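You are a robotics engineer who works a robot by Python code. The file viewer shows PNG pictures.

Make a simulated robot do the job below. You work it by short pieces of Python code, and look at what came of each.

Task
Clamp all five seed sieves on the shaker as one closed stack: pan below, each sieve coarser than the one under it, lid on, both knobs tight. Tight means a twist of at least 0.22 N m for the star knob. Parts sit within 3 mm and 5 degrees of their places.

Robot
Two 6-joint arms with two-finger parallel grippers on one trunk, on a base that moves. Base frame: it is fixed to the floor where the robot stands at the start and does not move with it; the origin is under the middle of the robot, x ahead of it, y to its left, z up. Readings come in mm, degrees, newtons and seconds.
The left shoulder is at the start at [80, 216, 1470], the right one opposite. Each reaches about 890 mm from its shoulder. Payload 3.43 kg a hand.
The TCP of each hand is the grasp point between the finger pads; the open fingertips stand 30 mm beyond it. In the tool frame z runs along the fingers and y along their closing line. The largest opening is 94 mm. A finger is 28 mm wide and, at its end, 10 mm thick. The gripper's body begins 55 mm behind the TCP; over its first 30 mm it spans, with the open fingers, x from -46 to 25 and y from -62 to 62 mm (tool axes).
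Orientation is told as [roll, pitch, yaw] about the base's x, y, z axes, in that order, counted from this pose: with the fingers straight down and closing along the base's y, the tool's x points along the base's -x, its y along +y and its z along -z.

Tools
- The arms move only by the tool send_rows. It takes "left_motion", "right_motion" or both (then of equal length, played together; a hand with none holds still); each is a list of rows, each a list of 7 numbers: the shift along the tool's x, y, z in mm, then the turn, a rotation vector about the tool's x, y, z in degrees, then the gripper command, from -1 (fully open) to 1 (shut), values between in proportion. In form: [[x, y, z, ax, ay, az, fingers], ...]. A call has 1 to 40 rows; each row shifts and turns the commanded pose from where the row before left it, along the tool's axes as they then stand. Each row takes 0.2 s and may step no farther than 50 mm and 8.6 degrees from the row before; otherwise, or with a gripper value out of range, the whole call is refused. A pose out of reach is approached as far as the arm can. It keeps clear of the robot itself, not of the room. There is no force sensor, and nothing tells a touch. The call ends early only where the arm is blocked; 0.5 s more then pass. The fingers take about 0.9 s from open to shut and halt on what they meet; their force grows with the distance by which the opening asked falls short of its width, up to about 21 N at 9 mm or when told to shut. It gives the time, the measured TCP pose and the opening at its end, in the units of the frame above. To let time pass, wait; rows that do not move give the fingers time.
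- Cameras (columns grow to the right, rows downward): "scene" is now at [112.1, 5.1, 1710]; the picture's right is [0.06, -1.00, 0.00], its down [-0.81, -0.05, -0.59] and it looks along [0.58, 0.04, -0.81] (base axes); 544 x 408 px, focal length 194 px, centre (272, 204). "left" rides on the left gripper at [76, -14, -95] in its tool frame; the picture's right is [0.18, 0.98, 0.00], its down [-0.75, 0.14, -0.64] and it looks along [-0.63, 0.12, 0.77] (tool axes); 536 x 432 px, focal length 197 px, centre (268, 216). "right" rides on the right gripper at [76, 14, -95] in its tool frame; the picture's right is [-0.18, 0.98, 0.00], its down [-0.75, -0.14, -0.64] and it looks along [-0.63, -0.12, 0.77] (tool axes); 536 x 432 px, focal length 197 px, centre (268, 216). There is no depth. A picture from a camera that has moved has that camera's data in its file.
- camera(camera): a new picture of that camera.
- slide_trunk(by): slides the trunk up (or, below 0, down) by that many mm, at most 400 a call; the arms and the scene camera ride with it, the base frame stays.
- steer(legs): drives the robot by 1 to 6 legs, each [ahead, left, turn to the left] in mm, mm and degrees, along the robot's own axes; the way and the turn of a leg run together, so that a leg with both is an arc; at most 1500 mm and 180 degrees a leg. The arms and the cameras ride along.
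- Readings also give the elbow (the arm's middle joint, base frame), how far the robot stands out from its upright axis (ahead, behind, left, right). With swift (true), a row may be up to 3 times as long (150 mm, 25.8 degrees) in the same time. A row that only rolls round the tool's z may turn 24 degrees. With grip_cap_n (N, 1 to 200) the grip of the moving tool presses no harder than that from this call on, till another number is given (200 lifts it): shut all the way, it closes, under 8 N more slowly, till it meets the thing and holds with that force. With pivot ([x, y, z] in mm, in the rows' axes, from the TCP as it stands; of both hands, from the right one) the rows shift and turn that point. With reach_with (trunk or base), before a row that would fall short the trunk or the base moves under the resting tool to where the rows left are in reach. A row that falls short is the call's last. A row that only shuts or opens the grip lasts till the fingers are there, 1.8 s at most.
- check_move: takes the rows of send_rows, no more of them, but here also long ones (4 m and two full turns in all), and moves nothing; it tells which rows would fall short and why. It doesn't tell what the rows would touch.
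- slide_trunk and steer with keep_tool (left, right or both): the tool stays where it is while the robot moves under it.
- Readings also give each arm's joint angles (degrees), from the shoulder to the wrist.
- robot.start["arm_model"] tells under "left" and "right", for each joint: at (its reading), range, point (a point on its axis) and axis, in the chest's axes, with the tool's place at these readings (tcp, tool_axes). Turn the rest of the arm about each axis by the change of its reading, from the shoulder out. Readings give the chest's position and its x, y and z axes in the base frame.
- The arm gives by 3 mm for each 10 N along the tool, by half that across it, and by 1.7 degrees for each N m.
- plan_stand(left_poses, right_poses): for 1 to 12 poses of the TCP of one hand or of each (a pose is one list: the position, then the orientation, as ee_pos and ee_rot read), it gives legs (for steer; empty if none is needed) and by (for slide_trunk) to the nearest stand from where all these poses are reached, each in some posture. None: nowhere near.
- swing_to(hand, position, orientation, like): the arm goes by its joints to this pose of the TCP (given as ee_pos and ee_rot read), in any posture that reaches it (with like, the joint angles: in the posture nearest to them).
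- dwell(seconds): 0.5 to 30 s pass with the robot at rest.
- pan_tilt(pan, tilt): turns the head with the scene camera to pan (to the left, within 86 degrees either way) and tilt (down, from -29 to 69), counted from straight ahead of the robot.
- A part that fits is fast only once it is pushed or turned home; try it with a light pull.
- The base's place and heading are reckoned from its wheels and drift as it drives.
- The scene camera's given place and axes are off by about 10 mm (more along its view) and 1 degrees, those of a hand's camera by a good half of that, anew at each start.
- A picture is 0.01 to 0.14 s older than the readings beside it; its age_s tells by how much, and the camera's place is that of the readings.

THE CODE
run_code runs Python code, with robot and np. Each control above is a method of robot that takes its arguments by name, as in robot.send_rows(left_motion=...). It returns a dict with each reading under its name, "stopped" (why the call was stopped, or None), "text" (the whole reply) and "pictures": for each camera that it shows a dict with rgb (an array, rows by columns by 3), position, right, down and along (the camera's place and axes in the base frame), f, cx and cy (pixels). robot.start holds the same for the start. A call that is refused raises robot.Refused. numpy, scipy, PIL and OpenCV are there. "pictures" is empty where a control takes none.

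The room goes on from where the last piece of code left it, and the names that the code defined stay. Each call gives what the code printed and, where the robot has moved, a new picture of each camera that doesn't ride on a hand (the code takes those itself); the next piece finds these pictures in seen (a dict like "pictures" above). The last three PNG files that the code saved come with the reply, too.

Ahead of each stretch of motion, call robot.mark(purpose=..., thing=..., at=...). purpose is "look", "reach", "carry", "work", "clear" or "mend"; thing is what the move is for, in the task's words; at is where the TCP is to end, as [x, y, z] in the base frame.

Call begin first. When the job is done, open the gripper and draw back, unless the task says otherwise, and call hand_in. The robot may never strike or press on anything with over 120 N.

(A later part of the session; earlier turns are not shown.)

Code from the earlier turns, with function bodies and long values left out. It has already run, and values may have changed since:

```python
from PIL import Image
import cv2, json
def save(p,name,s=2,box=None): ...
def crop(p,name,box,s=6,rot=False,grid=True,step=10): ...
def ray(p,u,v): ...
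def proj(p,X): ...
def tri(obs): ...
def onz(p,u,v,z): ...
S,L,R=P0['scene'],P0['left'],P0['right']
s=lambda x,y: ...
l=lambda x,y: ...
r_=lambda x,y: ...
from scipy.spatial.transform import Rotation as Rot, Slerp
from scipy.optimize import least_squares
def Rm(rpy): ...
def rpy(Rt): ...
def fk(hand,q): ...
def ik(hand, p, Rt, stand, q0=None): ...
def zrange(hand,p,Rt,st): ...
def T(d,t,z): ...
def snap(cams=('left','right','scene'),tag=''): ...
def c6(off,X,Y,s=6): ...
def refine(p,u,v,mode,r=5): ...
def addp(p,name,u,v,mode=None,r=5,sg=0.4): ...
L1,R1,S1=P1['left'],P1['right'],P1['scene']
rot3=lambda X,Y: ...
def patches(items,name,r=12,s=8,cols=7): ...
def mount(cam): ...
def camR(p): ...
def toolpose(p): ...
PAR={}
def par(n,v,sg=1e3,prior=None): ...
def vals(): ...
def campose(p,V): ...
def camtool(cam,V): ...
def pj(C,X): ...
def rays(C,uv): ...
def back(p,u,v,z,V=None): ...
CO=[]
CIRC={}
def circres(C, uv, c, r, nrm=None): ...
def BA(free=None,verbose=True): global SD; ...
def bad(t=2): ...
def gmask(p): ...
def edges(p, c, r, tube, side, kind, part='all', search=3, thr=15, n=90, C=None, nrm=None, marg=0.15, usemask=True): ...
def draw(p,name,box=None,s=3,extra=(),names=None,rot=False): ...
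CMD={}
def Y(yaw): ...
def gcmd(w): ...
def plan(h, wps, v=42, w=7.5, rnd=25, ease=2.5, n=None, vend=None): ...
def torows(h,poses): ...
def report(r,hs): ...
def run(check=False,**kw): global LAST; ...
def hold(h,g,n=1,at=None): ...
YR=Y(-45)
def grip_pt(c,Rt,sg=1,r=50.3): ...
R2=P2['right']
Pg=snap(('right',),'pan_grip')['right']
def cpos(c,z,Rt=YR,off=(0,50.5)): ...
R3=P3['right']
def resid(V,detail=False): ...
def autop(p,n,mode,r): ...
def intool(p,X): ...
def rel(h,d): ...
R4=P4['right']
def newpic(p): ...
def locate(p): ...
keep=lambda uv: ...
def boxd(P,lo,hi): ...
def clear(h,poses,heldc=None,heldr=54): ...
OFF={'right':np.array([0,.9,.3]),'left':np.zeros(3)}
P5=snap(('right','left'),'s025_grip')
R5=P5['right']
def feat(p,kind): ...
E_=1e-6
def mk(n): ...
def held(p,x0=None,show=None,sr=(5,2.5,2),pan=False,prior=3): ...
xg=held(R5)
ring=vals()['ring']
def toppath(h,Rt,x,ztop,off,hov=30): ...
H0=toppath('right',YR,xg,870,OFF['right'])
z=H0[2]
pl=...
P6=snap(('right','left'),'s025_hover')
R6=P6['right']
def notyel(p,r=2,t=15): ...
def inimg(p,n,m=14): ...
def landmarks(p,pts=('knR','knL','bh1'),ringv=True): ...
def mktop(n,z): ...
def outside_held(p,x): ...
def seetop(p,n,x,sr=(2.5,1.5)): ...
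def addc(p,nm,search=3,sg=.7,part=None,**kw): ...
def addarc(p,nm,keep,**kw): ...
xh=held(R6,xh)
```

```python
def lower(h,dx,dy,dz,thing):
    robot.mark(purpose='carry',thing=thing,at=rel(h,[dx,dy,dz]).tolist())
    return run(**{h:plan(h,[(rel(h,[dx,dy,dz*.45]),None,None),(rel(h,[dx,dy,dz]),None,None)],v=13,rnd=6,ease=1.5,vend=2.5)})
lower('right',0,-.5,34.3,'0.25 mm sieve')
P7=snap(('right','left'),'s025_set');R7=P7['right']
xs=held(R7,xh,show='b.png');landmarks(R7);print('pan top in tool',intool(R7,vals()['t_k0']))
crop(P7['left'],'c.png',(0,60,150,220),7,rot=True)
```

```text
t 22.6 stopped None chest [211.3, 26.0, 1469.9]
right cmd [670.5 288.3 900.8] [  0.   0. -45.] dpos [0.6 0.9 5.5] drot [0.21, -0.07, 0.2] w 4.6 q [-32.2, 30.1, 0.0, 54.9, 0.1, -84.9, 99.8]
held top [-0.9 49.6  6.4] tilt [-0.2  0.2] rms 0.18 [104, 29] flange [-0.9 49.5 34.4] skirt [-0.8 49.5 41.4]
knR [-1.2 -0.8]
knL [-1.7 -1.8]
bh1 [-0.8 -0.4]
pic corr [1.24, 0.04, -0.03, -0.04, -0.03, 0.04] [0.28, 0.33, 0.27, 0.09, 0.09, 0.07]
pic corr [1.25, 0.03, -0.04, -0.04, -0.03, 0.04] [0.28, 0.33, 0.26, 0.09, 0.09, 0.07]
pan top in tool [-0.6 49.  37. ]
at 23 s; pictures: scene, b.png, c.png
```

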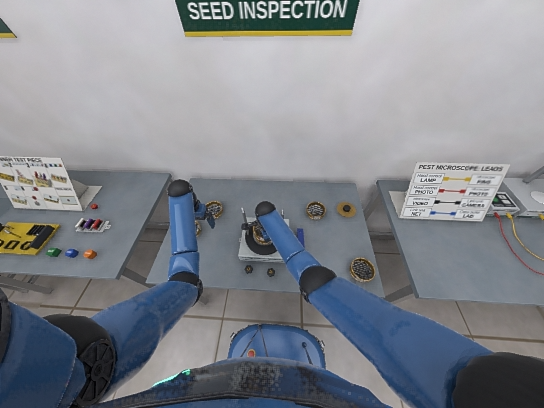

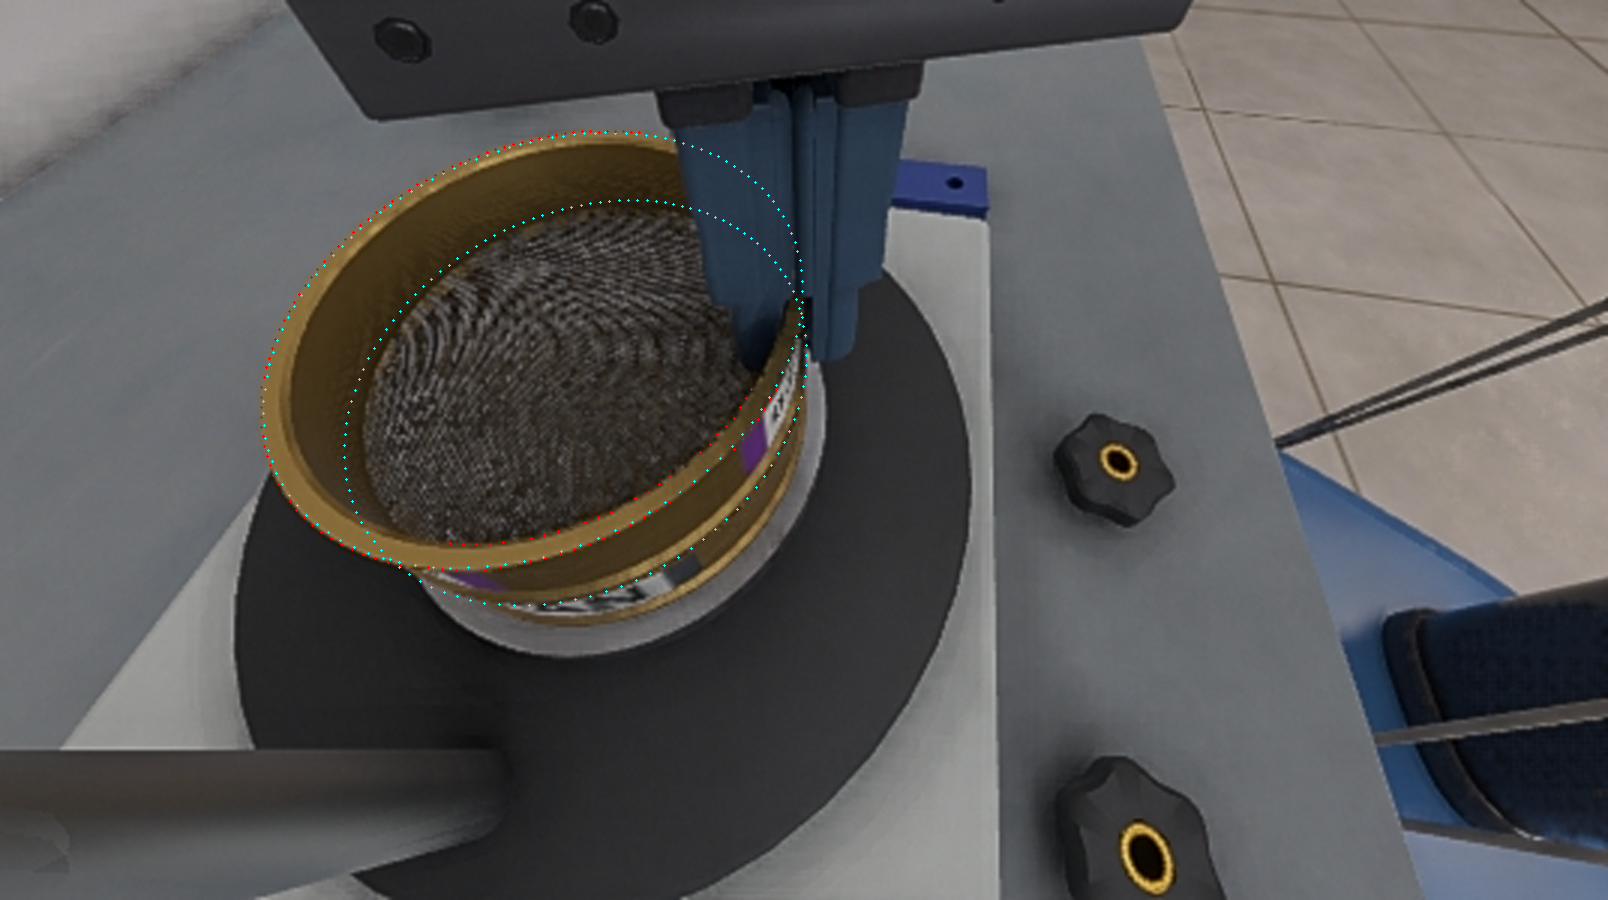

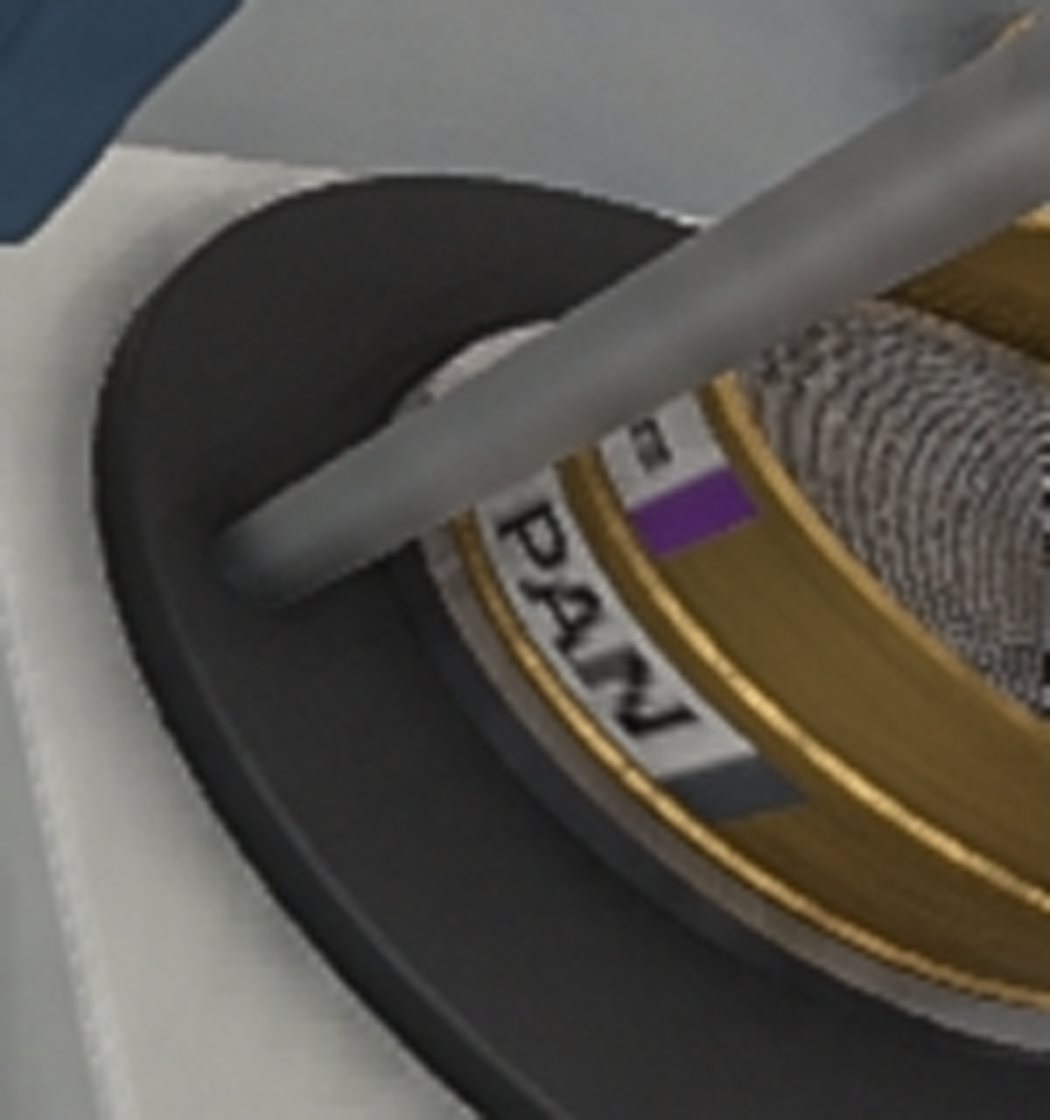

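```python
L7=P7['left'];L5=P5['left'];L6=P6['left']
for p in (L5,L7):
    newpic(p)
    u,v=pj(campose(p,vals()),vals()['p_tabL'])[0]
    for sr in (3,2):
        addarc(p,'plat_d',notyel(p),thr=35,search=sr,marg=.05);addarc(p,'ring_o',notyel(p),thr=25,search=sr)
        for n in ('s1','s4'):
            for suf in ['to','ti','bo']: addc(p,n+'_'+suf,sr,thr=18,part=('far' if suf=='to' else None),marg=(.35 if suf=='bo' else .15))
        locate(p)
def unwrap(p,c,r,a0,a1,z0,z1,s=8,name=None,marks=()):
    a=np.radians(np.arange(a0,a1,180/np.pi/r/s));z=np.arange(z1,z0,-1/s);A,Z=np.meshgrid(a,z)
    U=pj(campose(p,vals()),np.c_[c[0]+r*np.cos(A.ravel()),c[1]+r*np.sin(A.ravel()),Z.ravel()]).reshape(*A.shape,2).astype(np.float32)
    im=cv2.remap(p['rgb'],U[...,0],U[...,1],cv2.INTER_CUBIC)
    for zz in range(int(z0)//5*5+5,int(z1),5):
        y=int((z1-zz)*s);cv2.line(im,(0,y),(12,y),(255,255,0),1);cv2.putText(im,str(zz),(14,y+4),0,.4,(255,255,0),1);w=im.shape[1];cv2.line(im,(w//2-4,y),(w//2+4,y),(0,255,255),1)
    if name: Image.fromarray(im).save(name)
    return im
C=campose(L7,vals());az=np.degrees(np.arctan2(*(C[0]-ring)[[1,0]]));print(az,C[0])
ring=vals()['ring']
ims=[unwrap(p,vals()['t_k0'],52.7,az-25,az+45,830,910,s=10) for p in (L5,L7)]
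Image.fromarray(np.hstack(ims)).save('a.png')
# a free sieve for comparison
p=L7;c=vals()['c_s4'];a2=np.degrees(np.arctan2(*(C[0][:2]-c)[[1,0]]));i1=unwrap(p,c,52.7,a2-35,a2+35,745,805,s=10)
p=R5;c=vals()['c_s05'];a2=np.degrees(np.arctan2(*(campose(p,vals())[0][:2]-c)[[1,0]]));i2=unwrap(p,c,52.7,a2-35,a2+35,745,805,s=10)
Image.fromarray(np.hstack([i1,i2])).save('b.png')
crop(R2,'c.png',(450,250,536,305),14)
```

```text
pic corr [-0.63, -1.16, 0.78, -0.04, -0.06, -0.02] [0.47, 0.55, 0.46, 0.08, 0.08, 0.05]
pic corr [-0.61, -1.15, 0.73, -0.04, -0.06, -0.01] [0.47, 0.55, 0.46, 0.08, 0.08, 0.05]
pic corr [-0.31, -0.84, 0.19, -0.07, -0.0, 0.06] [0.48, 0.55, 0.45, 0.07, 0.08, 0.05]
pic corr [-0.3, -0.83, 0.21, -0.08, 0.0, 0.06] [0.48, 0.55, 0.44, 0.07, 0.08, 0.05]
137.68683593466884 [ 496.4  515.5 1089. ]
at 23 s; pictures: a.png, b.png, c.png
```

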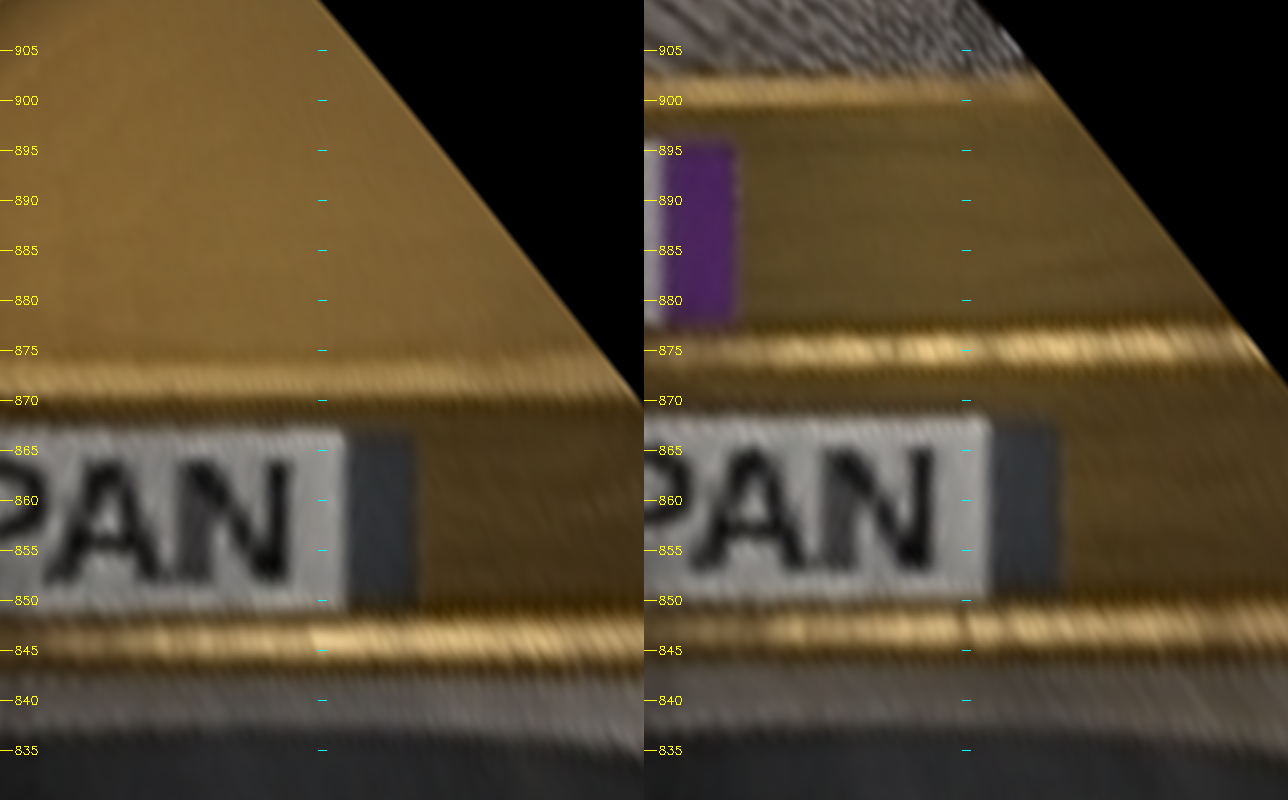

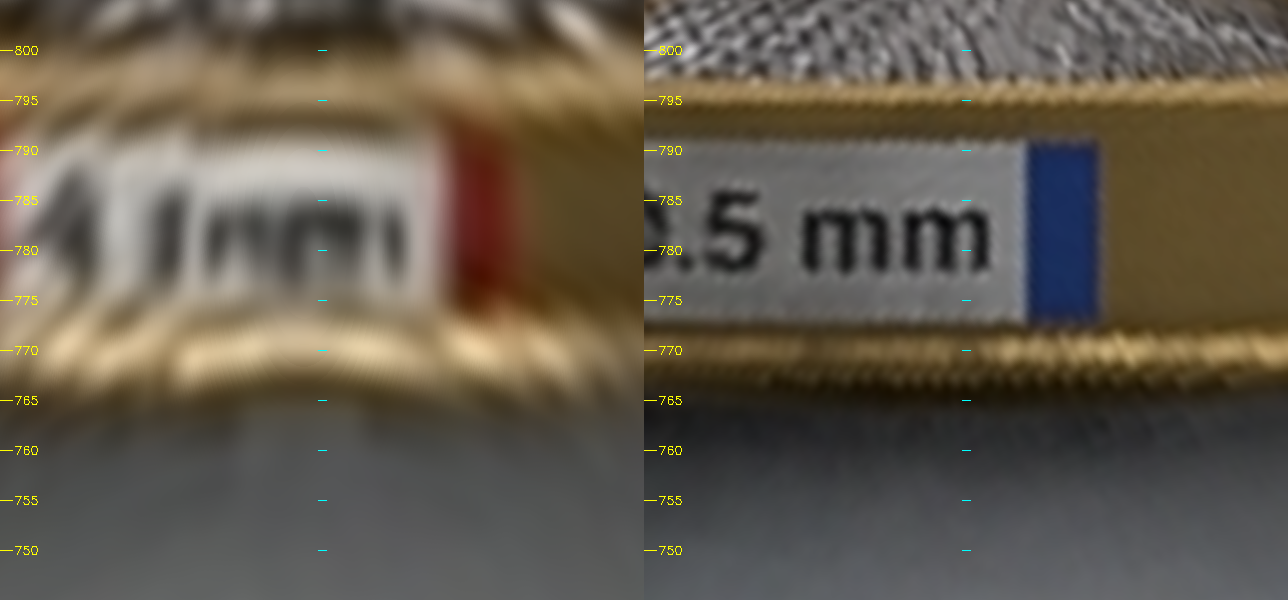

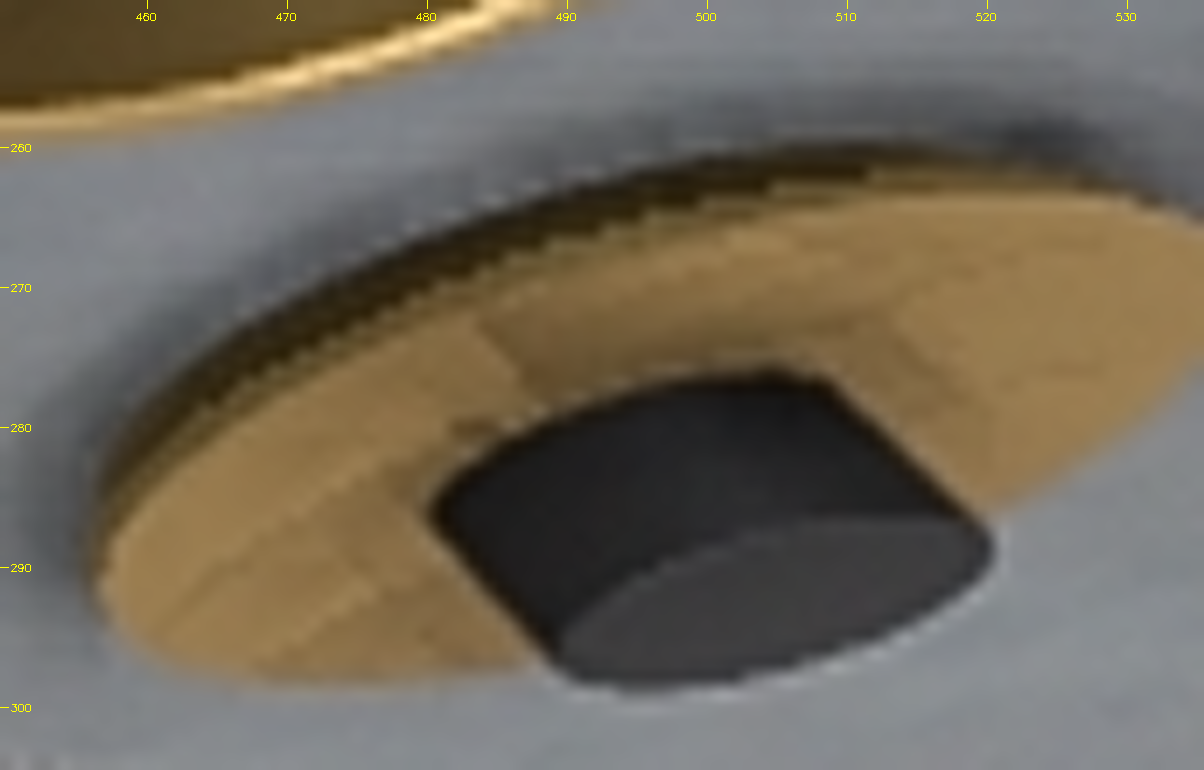

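```python
def letgo(h,up,thing,w=26):
    p=CMD[h][0]+[0,0,up];robot.mark(purpose='clear',thing=thing,at=(p+[0,0,50]).tolist())
    return [(p,CMD[h][1],w)]*2,p
pl0,p0=letgo('right',4.5,'0.25 mm sieve')
run(right=pl0)
OFF={'right':np.array([0,1.3,.3]),'left':np.zeros(3)}
G=cpos(vals()['c_s05'],802.5,off=(0,49.8))-OFF['right']
robot.mark(purpose='reach',thing='0.5 mm sieve',at=G.tolist())
pl=plan('right',[(p0+[0,0,48],YR,26),(T(668,-5,960),YR,28),(T(640,-200,935),YR,30),(G+[0,0,95],YR,30),(G,YR,26)],rnd=40,vend=4)
clear('right',pl);print([np.round(q[0]-p0) for q in pl[:4]],[np.round(q[0]-G) for q in pl[-6:]])
run(right=pl+[(G,YR,0)])
P8=snap(('right','left'),'s05_grip');R8=P8['right']
xg=held(R8,xh,show='b.png')
def sideview(p,name,z0=830,z1=930):
    landmarks_left(p);return unwrap(p,vals()['ring'],52.7,az-25,az+45,z0,z1,s=10,name=name)
def landmarks_left(p,ns=('s1','s4')):
    newpic(p)
    for sr in (3,2):
        addarc(p,'plat_d',notyel(p),thr=35,search=sr,marg=.05);addarc(p,'ring_o',notyel(p),thr=25,search=sr)
        for n in ns:
            for suf in ['to','ti','bo']: addc(p,n+'_'+suf,sr,thr=18,part=('far' if suf=='to' else None),marg=(.35 if suf=='bo' else .15))
        locate(p)
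sideview(P8['left'],'c.png');
```

```text
t 23.4 stopped None chest [213.0, 26.4, 1469.4]
right cmd [670.5 288.3 905.3] [  0.   0. -45.] dpos [ 2.1  0.3 -0.4] drot [0.21, -0.07, 0.2] w 25.8 q [-32.1, 29.8, 0.0, 55.5, 0.1, -85.2, 99.8]
rod clearance {'body': 23, 'upper': 19, 'fing': 55, 'cam': 28}
[array([-0., -0.,  8.]), array([-3., -2., 32.]), array([-30., -19.,  51.]), array([-47., -54.,  52.])] [array([-10.,  36., 100.]), array([-1.,  3., 81.]), array([-0.,  0., 46.]), array([-0.,  0., 20.]), array([-0.,  0.,  5.]), array([0., 0., 0.])]
t 28.3 stopped None chest [213.0, 26.4, 1469.4]
right cmd [ 735.5 -189.7  802.2] [  0.   0. -45.] dpos [ 1.6  2.2 -0.1] drot [0.0, 0.14, -0.3] w 4.3 q [30.0, 5.1, 0.0, 72.4, -0.1, -77.6, 38.0]
held top [-0.3 49.3  6.1] tilt [-0.1  0.1] rms 0.2 [108, 29] flange [-0.3 49.2 34.1] skirt [-0.3 49.2 41.1]
pic corr [-0.17, -0.81, 1.04, -0.01, -0.09, 0.05] [0.47, 0.55, 0.39, 0.07, 0.08, 0.05]
pic corr [-0.17, -0.75, 1.02, -0.02, -0.1, 0.06] [0.47, 0.55, 0.38, 0.07, 0.08, 0.05]
at 28 s; pictures: scene, b.png, c.png
```

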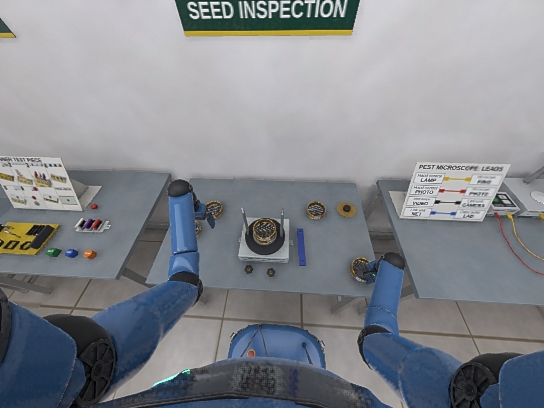

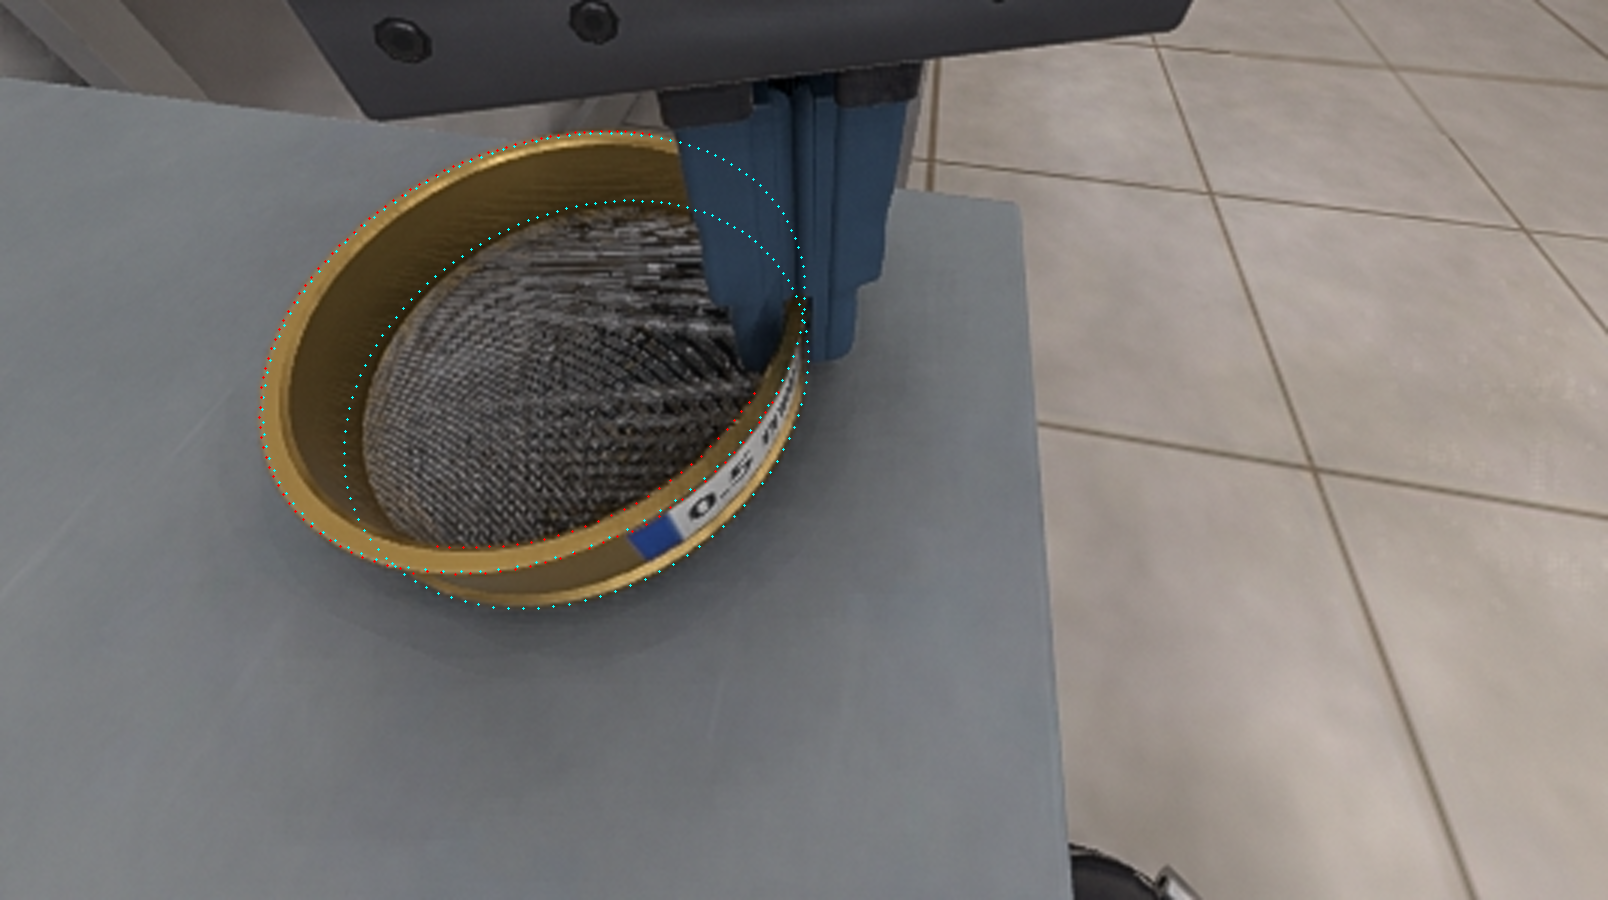

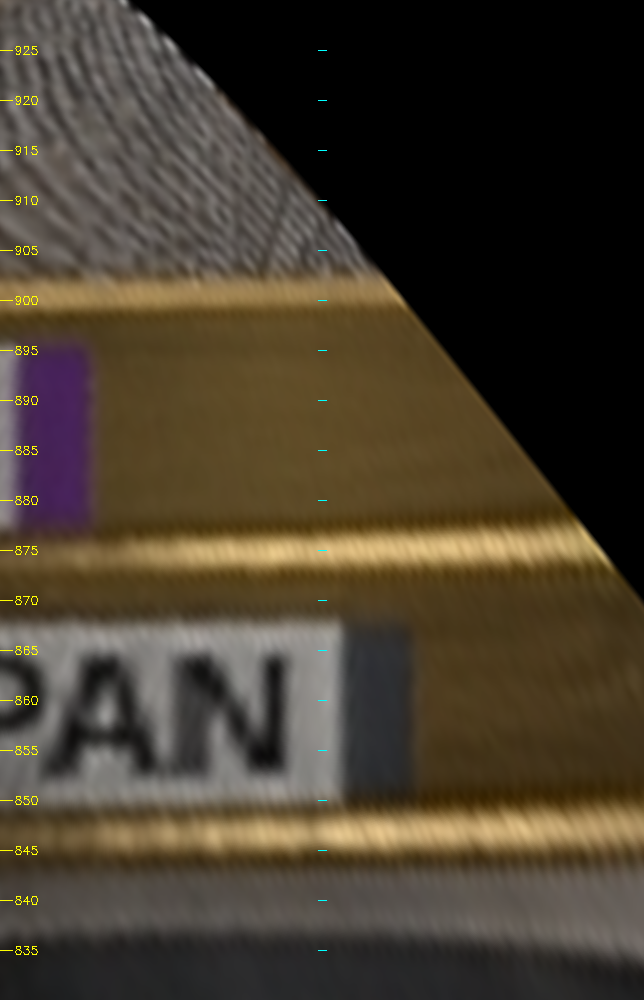

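```python
OFF={'right':np.array([.5,1.3,.2]),'left':np.zeros(3)}
PAR['t_k0'][1][2]=871;PAR['t_k0'][2][2]=.4
ring=vals()['ring']
H0=toppath('right',YR,xg,899,OFF['right']);z=H0[2]
pl=plan('right',[(CMD['right'][0]+[0,0,70],YR,0),(cpos(T(655,-200,0),z-10),YR,0),(cpos(T(665,-40,0),z+8),YR,0),(cpos(T(720,20,0),z+5),YR,0),(H0,YR,0)],rnd=50)
clear('right',pl,xg[:2])
robot.mark(purpose='carry',thing='0.5 mm sieve',at=(H0-[0,0,30]).tolist())
r=run(right=pl)
P9=snap(('right',),'s05_hover');R9=P9['right']
xh=held(R9,xg);landmarks(R9);mktop('k1',899);PAR['t_k1'][2][2]=.4;seetop(R9,'k1',xh)
draw(R9,'a.png',box=(200,0,460,200),s=6,rot=True)
```

```text
rod clearance {'body': 23, 'upper': 19, 'fing': 55, 'cam': 28, 'held': 20}
t 32.2 stopped None chest [213.0, 26.5, 1469.4]
right cmd [671.3 287.8 962.9] [  0.   0. -45.] dpos [0.5 0.2 1. ] drot [0.0, 0.14, -0.3] w 3.9 q [-32.0, 28.8, 0.0, 67.8, 0.2, -96.7, 100.0]
held top [-0.3 49.3  6.3] tilt [-0.1  0.1] rms 0.23 [99, 29] flange [-0.3 49.2 34.3] skirt [-0.3 49.2 41.3]
knR [-1.2  0.2]
knL [-1.4  0.2]
bh1 [-0.9  0.2]
pic corr [1.05, 0.81, 0.19, 0.05, -0.04, 0.01] [0.39, 0.43, 0.38, 0.09, 0.09, 0.08]
pic corr [1.05, 0.83, 0.16, 0.05, -0.04, 0.01] [0.39, 0.43, 0.39, 0.09, 0.09, 0.08]
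k1 [707.9 324.  898.9] [0.2 0.2 0.4] in tool [ 0.6 50.5 64.9] ring axis in tool [ 1.2 49.6 64.9]
at 32 s; pictures: scene, a.png
```

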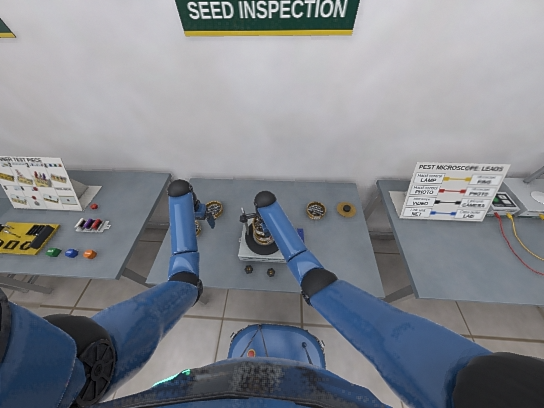

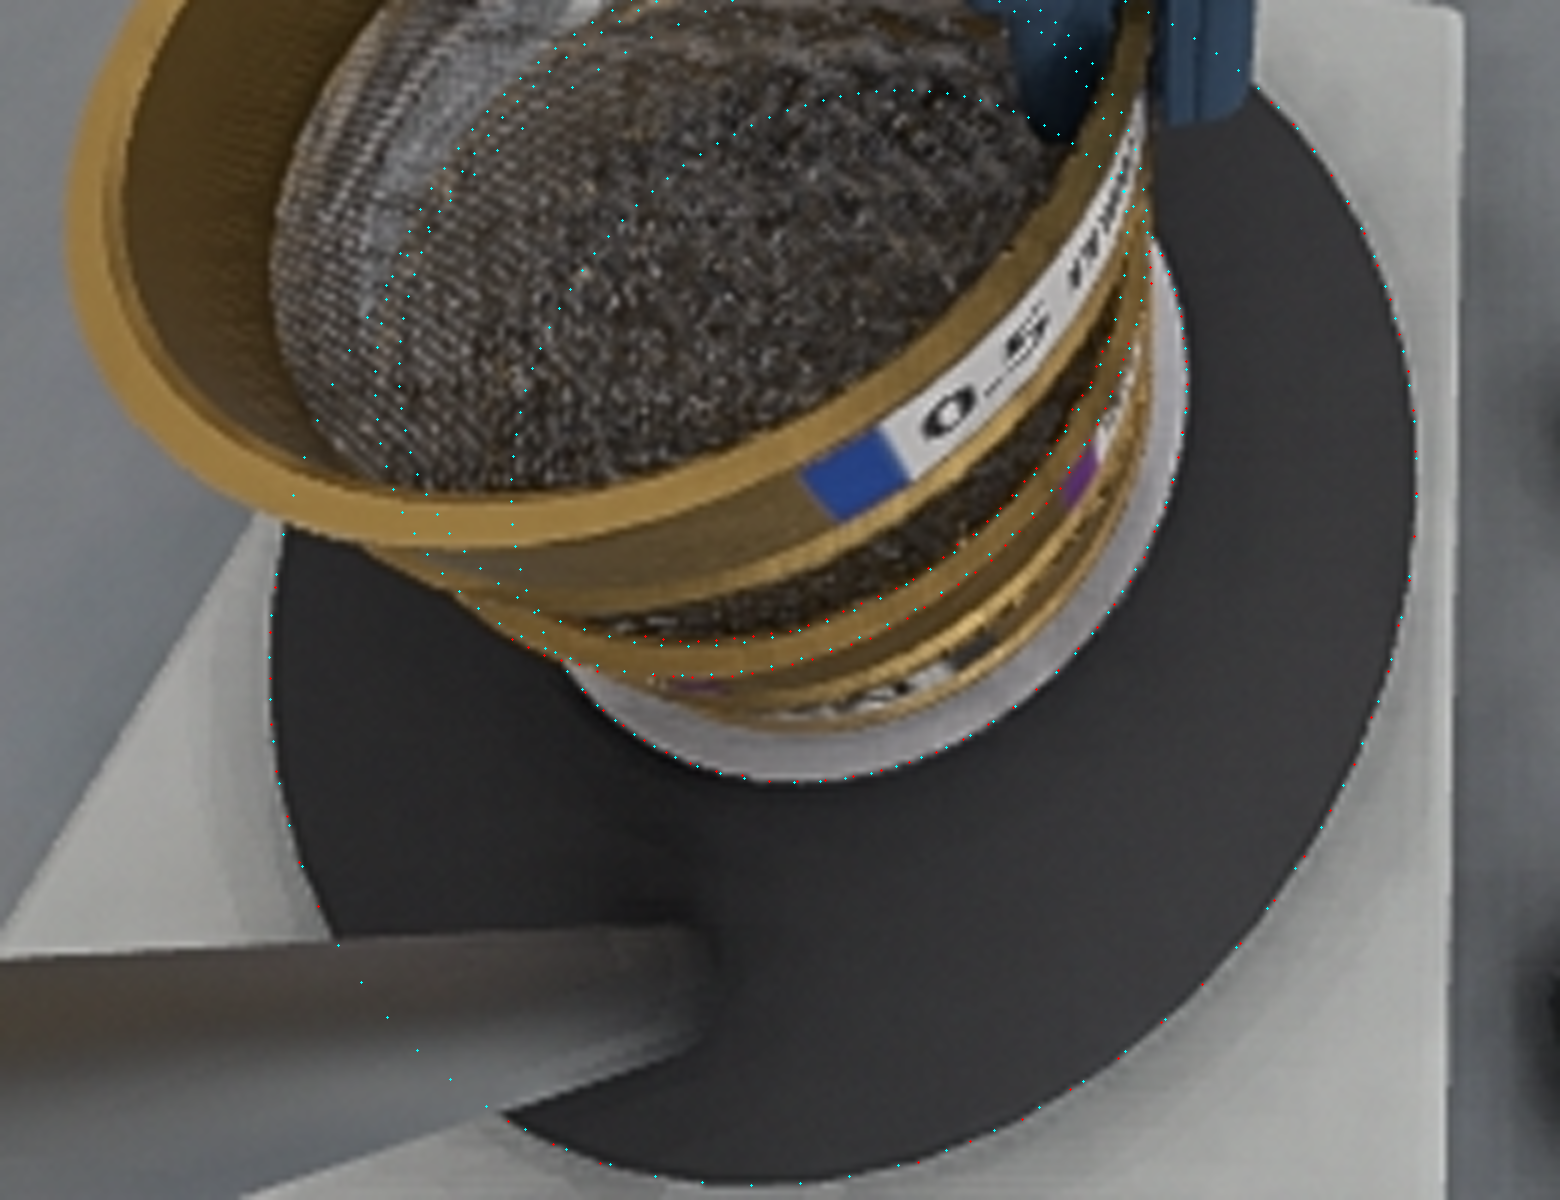

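```python
lower('right',1.1,.9,31.2,'0.5 mm sieve')
P10=snap(('right','left'),'s05_set');R10=P10['right']
xs=held(R10,xh,show='b.png');landmarks(R10);print('below top in tool',intool(R10,vals()['t_k1']))
sideview(P10['left'],'c.png',840,940);
```

```text
t 33.5 stopped None chest [212.7, 26.2, 1469.5]
right cmd [671.2 289.2 931.7] [  0.   0. -45.] dpos [2.4 0.5 2.4] drot [0.0, 0.0, -0.2] w 4.0 q [-32.1, 29.3, 0.0, 61.4, 0.1, -90.7, 100.2]
held top [-0.3 49.3  6.2] tilt [-0.1 -0. ] rms 0.21 [108, 29] flange [-0.3 49.3 34.2] skirt [-0.3 49.3 41.2]
knR [-0.9 -0.4]
knL [-1.1 -0.6]
bh1 [-0.8 -0.5]
pic corr [0.8, 0.36, 0.54, 0.0, -0.05, 0.07] [0.33, 0.37, 0.3, 0.09, 0.09, 0.07]
pic corr [0.69, 0.38, 0.81, 0.01, -0.09, 0.06] [0.33, 0.37, 0.3, 0.09, 0.09, 0.07]
below top in tool [-0.9 48.8 34.6]
pic corr [-0.08, -0.71, 0.94, -0.01, -0.09, 0.05] [0.47, 0.55, 0.4, 0.07, 0.08, 0.05]
pic corr [-0.06, -0.66, 0.93, -0.02, -0.09, 0.06] [0.47, 0.55, 0.42, 0.07, 0.08, 0.05]
at 33 s; pictures: scene, b.png, c.png
```

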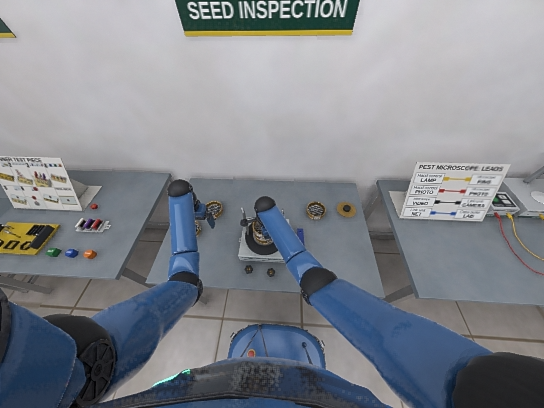

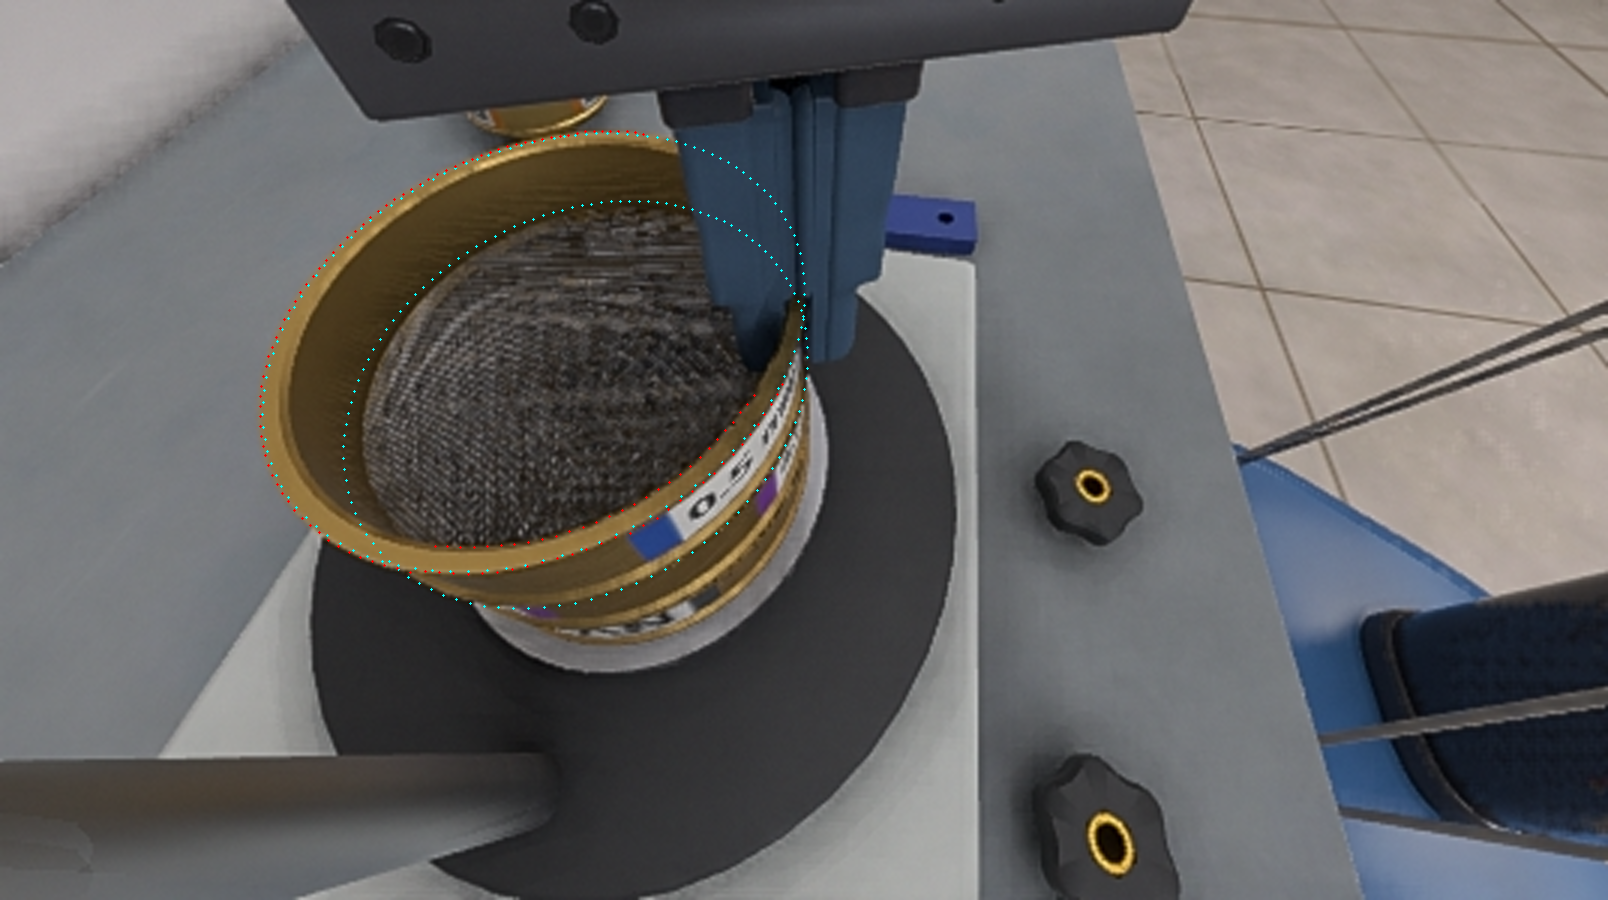

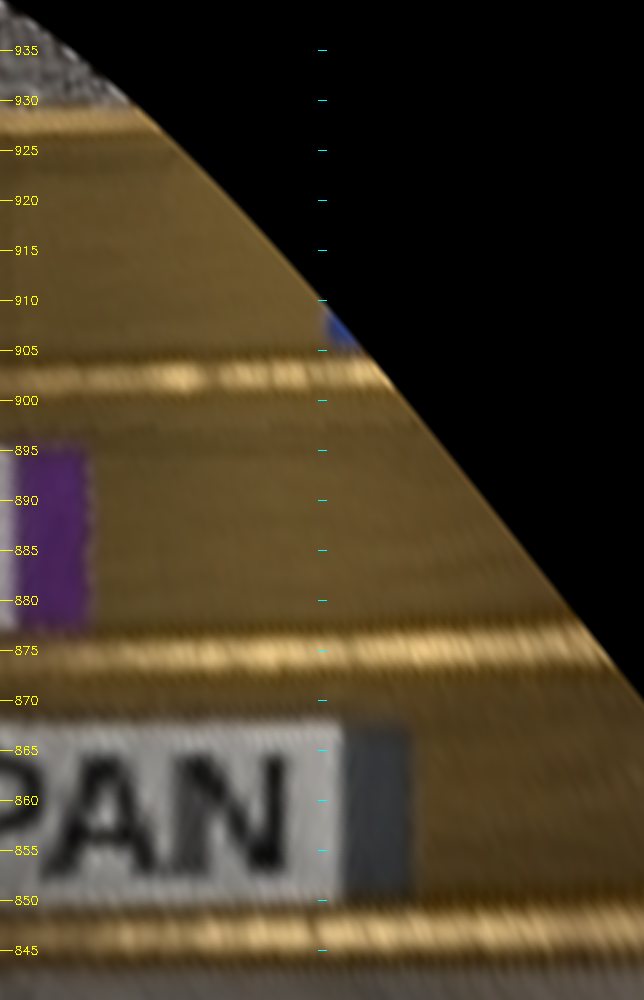

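```python
X=back(R2,504.5,292.3,795);print(X)
par('c_lid',X[:2]);par('lid',[53,770,20,795],[3,10,5,15])
CIRC['lid_to']=lambda V:(np.r_[V['c_lid'],V['lid'][1]],V['lid'][0],E_)
CIRC['lidk_d']=lambda V:(np.r_[V['c_lid'],V['lid'][3]],V['lid'][2],0)
CIRC['lidb_d']=lambda V:(np.r_[V['c_lid'],V['lid'][1]],V['lid'][2],0)
# hand-picked points on the lid in the picture taken above the pan
c14=lambda X,Y:c6((450,250),X,Y,14)
CO.append((R2['id'],'lidk_d',np.array([c14(*q) for q in [(553,650),(600,595),(700,545),(820,517),(930,519),(994,548),(950,603),(850,652),(740,682),(630,691)]]),.5))
CO.append((R2['id'],'lidb_d',np.array([c14(*q) for q in [(432,515),(480,455),(580,405),(690,375),(780,368),(830,383)]]),.5))
CO.append((R2['id'],'lid_to',np.array([c14(*q) for q in [(103,570),(135,640),(230,678),(380,688),(520,668),(1060,468),(1150,405),(1150,208),(1000,196),(850,208),(700,238),(500,300),(300,395),(170,485)]]),.7))
BA(lambda k:k in('c_lid','lid'))
for p in (R1,R5):
    for sr in(4,2):
        addc(p,'lid_to',sr,thr=18,part='far',marg=-.3)
        BA(lambda k:k in('c_lid','lid'),verbose=False)
BA(verbose=False);V=vals();print({k:(np.round(V[k],1).tolist(),np.round(SD[k],1).tolist()) for k in ['c_lid','lid','c_s2','c_s1','c_s4','rim','ring','tz','m_right','m_left']})
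draw(R1,'a.png',box=(180,230,300,300),s=10,names=['lid_to','lidk_d','lidb_d'],rot=True)
draw(R5,'b.png',box=(400,240,520,310),s=10,names=['lid_to','lidk_d','lidb_d'],rot=True)
ST=(213,26.4,22.75)
def zr(hand,p,Rt,st=ST):
    ok=[z for z in range(1110,1511,20) if ik(hand,p,Rt,(*st,z))[1]<1];return (min(ok),max(ok)) if ok else None
for yaw in(-45,-60): print('s2',yaw,zr('right',cpos(V['c_s2'],802,Y(yaw)),Y(yaw)),zr('right',cpos(V['c_s2'],850,Y(yaw)),Y(yaw)))
for n in('s1','s4'):
  for yaw in(91,120): print(n,yaw,zr('left',cpos(V['c_'+n],802,Y(yaw),(0,-50)),Y(yaw)),zr('left',cpos(V['c_'+n],860,Y(yaw),(0,-50)),Y(yaw)))
for z in (991,1047): print('placeL',z,zr('left',cpos(ring,z,Y(91),(0,-50)),Y(91)))
print('placeR',zr('right',cpos(ring,1020,YR),YR))
for tilt in (25,35,45):
    Rt=Rm([0,-tilt,12]);print('lid',tilt,zr('right',np.r_[V['c_lid'],800],Rt),zr('right',np.r_[ring[:2],1070],Rm([0,-tilt,45])))
```

```text
[1067.6    0.1  795. ]
cost 273.87309780297807 3405
c_lid [1096.86, -2.64] +- [18.07, 1.44]
lid [51.27, 768.17, 20.18, 785.78] +- [1.97, 6.64, 0.99, 5.96]
{'c_lid': ([1085.8, -1.2], [6.5, 1.1]), 'lid': ([50.5, 771.5, 19.5, 789.2], [0.9, 2.7, 0.6, 2.4]), 'c_s2': ([995.4, 152.1], [1.1, 0.8]), 'c_s1': ([576.4, 715.9], [0.8, 0.7]), 'c_s4': ([739.7, 685.6], [0.9, 0.7]), 'rim': ([52.3, 49.4, 795.3, 52.9, 769.2], [0.1, 0.1, 0.8, 0.4, 0.9]), 'ring': ([706.3, 323.8, 843.6], [0.5, 0.4, 0.8]), 'tz': ([758.3], [2.7]), 'm_right': ([-3.5, -4.4, -2.7, -0.3, -0.1, 0.5, -0.0, -0.2], [0.2, 0.5, 0.8, 0.1, 0.1, 0.1, 0.2, 0.1]), 'm_left': ([5.3, -3.7, 3.6, 0.0, 0.1, 0.4, -0.2, -0.2], [0.2, 0.5, 0.8, 0.1, 0.1, 0.1, 0.2, 0.1])}
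s2 -45 (1110, 1230) (1110, 1270)
s2 -60 (1110, 1230) (1110, 1290)
s1 91 (1170, 1390) (1230, 1450)
s1 120 (1190, 1410) (1250, 1470)
s4 91 (1110, 1210) (1110, 1270)
s4 120 (1110, 1250) (1110, 1310)
placeL 991 (1430, 1510)
placeL 1047 (1490, 1510)
placeR (1430, 1510)
lid 25 (1110, 1210) (1310, 1510)
lid 35 (1110, 1270) (1230, 1510)
lid 45 (1110, 1290) (1170, 1510)
at 33 s; pictures: a.png, b.png
```

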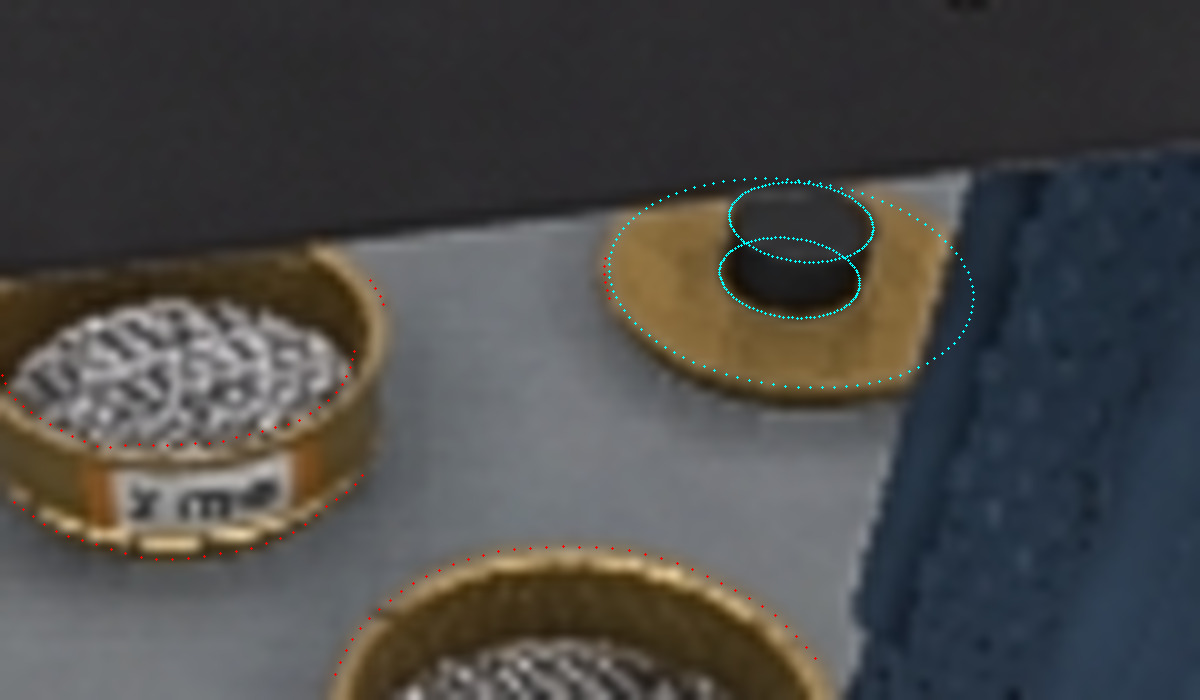

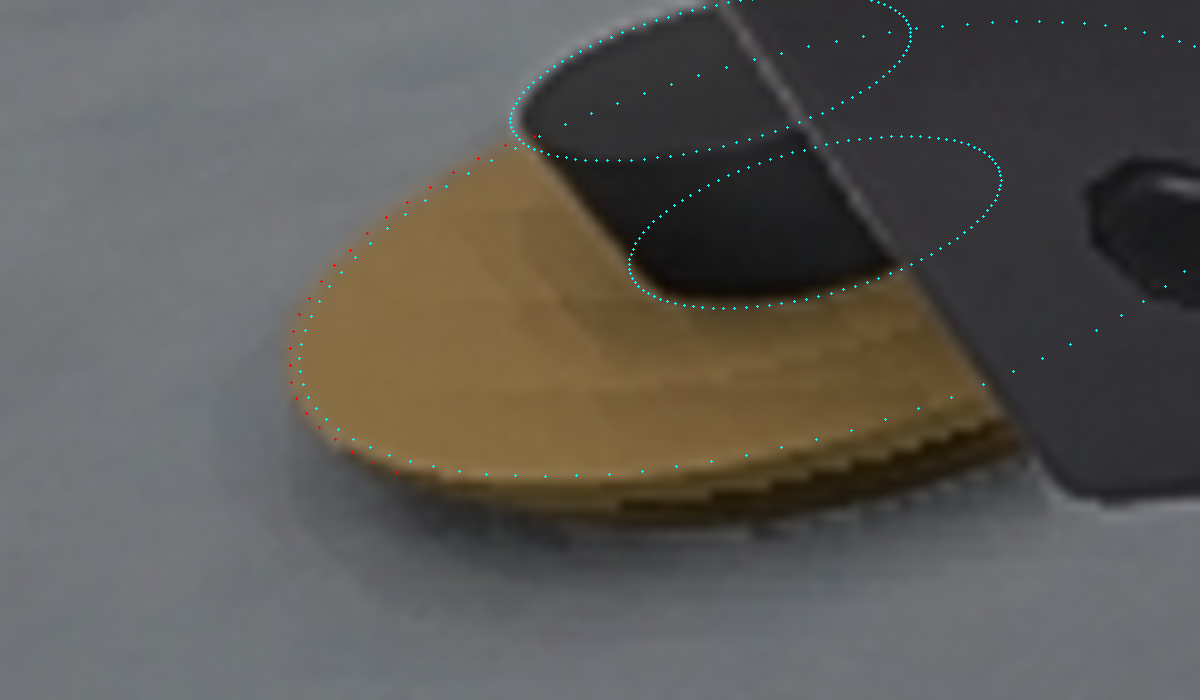

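```python
pl0,p0=letgo('right',1.5,'0.5 mm sieve')
run(right=pl0)
V=vals();Y2=Y(-55);Y1=Y(62)
G2=cpos(V['c_s2'],802.5,Y2,(0,49.5))-OFF['right'];G1=cpos(V['c_s1'],802.5,Y1,(0,-49.5))
UP=43+268
plR=plan('right',[(p0+[0,0,55],YR,26),(T(685,-30,1040),YR,28),(T(720,-150,1105),Y(-48),30),(G2+[0,0,UP],Y2,30)],rnd=50)
plL=plan('left',[(G1+[0,0,UP],Y1,30)],n=len(plR))
clear('right',plR);clear('left',plL);print([np.round(q[0]-p0) for q in plR[:4]])
run(right=plR,left=plL,check=True)
for h,p,Rt in(('right',G2,Y2),('left',G1,Y1)): print(ik(h,p,Rt,(*ST,1201)),ik(h,p+[0,0,43],Rt,(*ST,1201)))
```

```text
t 34.2 stopped None chest [213.1, 26.6, 1469.4]
right cmd [671.2 289.2 933.2] [  0.   0. -45.] dpos [2.6 0.7 1.4] drot [0.0, 0.0, -0.2] w 26.3 q [-32.2, 29.3, 0.0, 61.6, 0.1, -90.9, 100.2]
rod clearance {'body': 16, 'upper': 18, 'fing': 37, 'cam': 26}
rod clearance {'body': 118, 'upper': 127, 'fing': 118, 'cam': 173}
[array([-0., -0.,  8.]), array([-1., -2., 31.]), array([ -8., -14.,  67.]), array([-19., -39.,  95.])]
15 right hand would fall short: row 5, 6, 7, 8 (row 5: joint 5 at its end (1 is at the shoulder); short by 14.0 mm and 0.0 degrees; another posture of the arm reaches the last pose; with reach_with the robot looks for a place from which the rows are in reach)
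(array([ -1.6,  56.5,   0. ,  35.8,   0. , -92.2,  79.3]), np.float64(3.4315836821961073e-12)) (array([  -1.6,   56.3,    0. ,   43.7,    0. , -100.1,   79.3]), np.float64(3.822243923197273e-13))
(array([  33. ,   41.8,    0. ,   64.1,    0. , -105.9,    6.3]), np.float64(1.6664369503163623e-13)) (array([  33. ,   43.6,    0. ,   68.6,    0. , -112.3,    6.3]), np.float64(4.8922200150013365e-14))
at 34 s; pictures: scene
```

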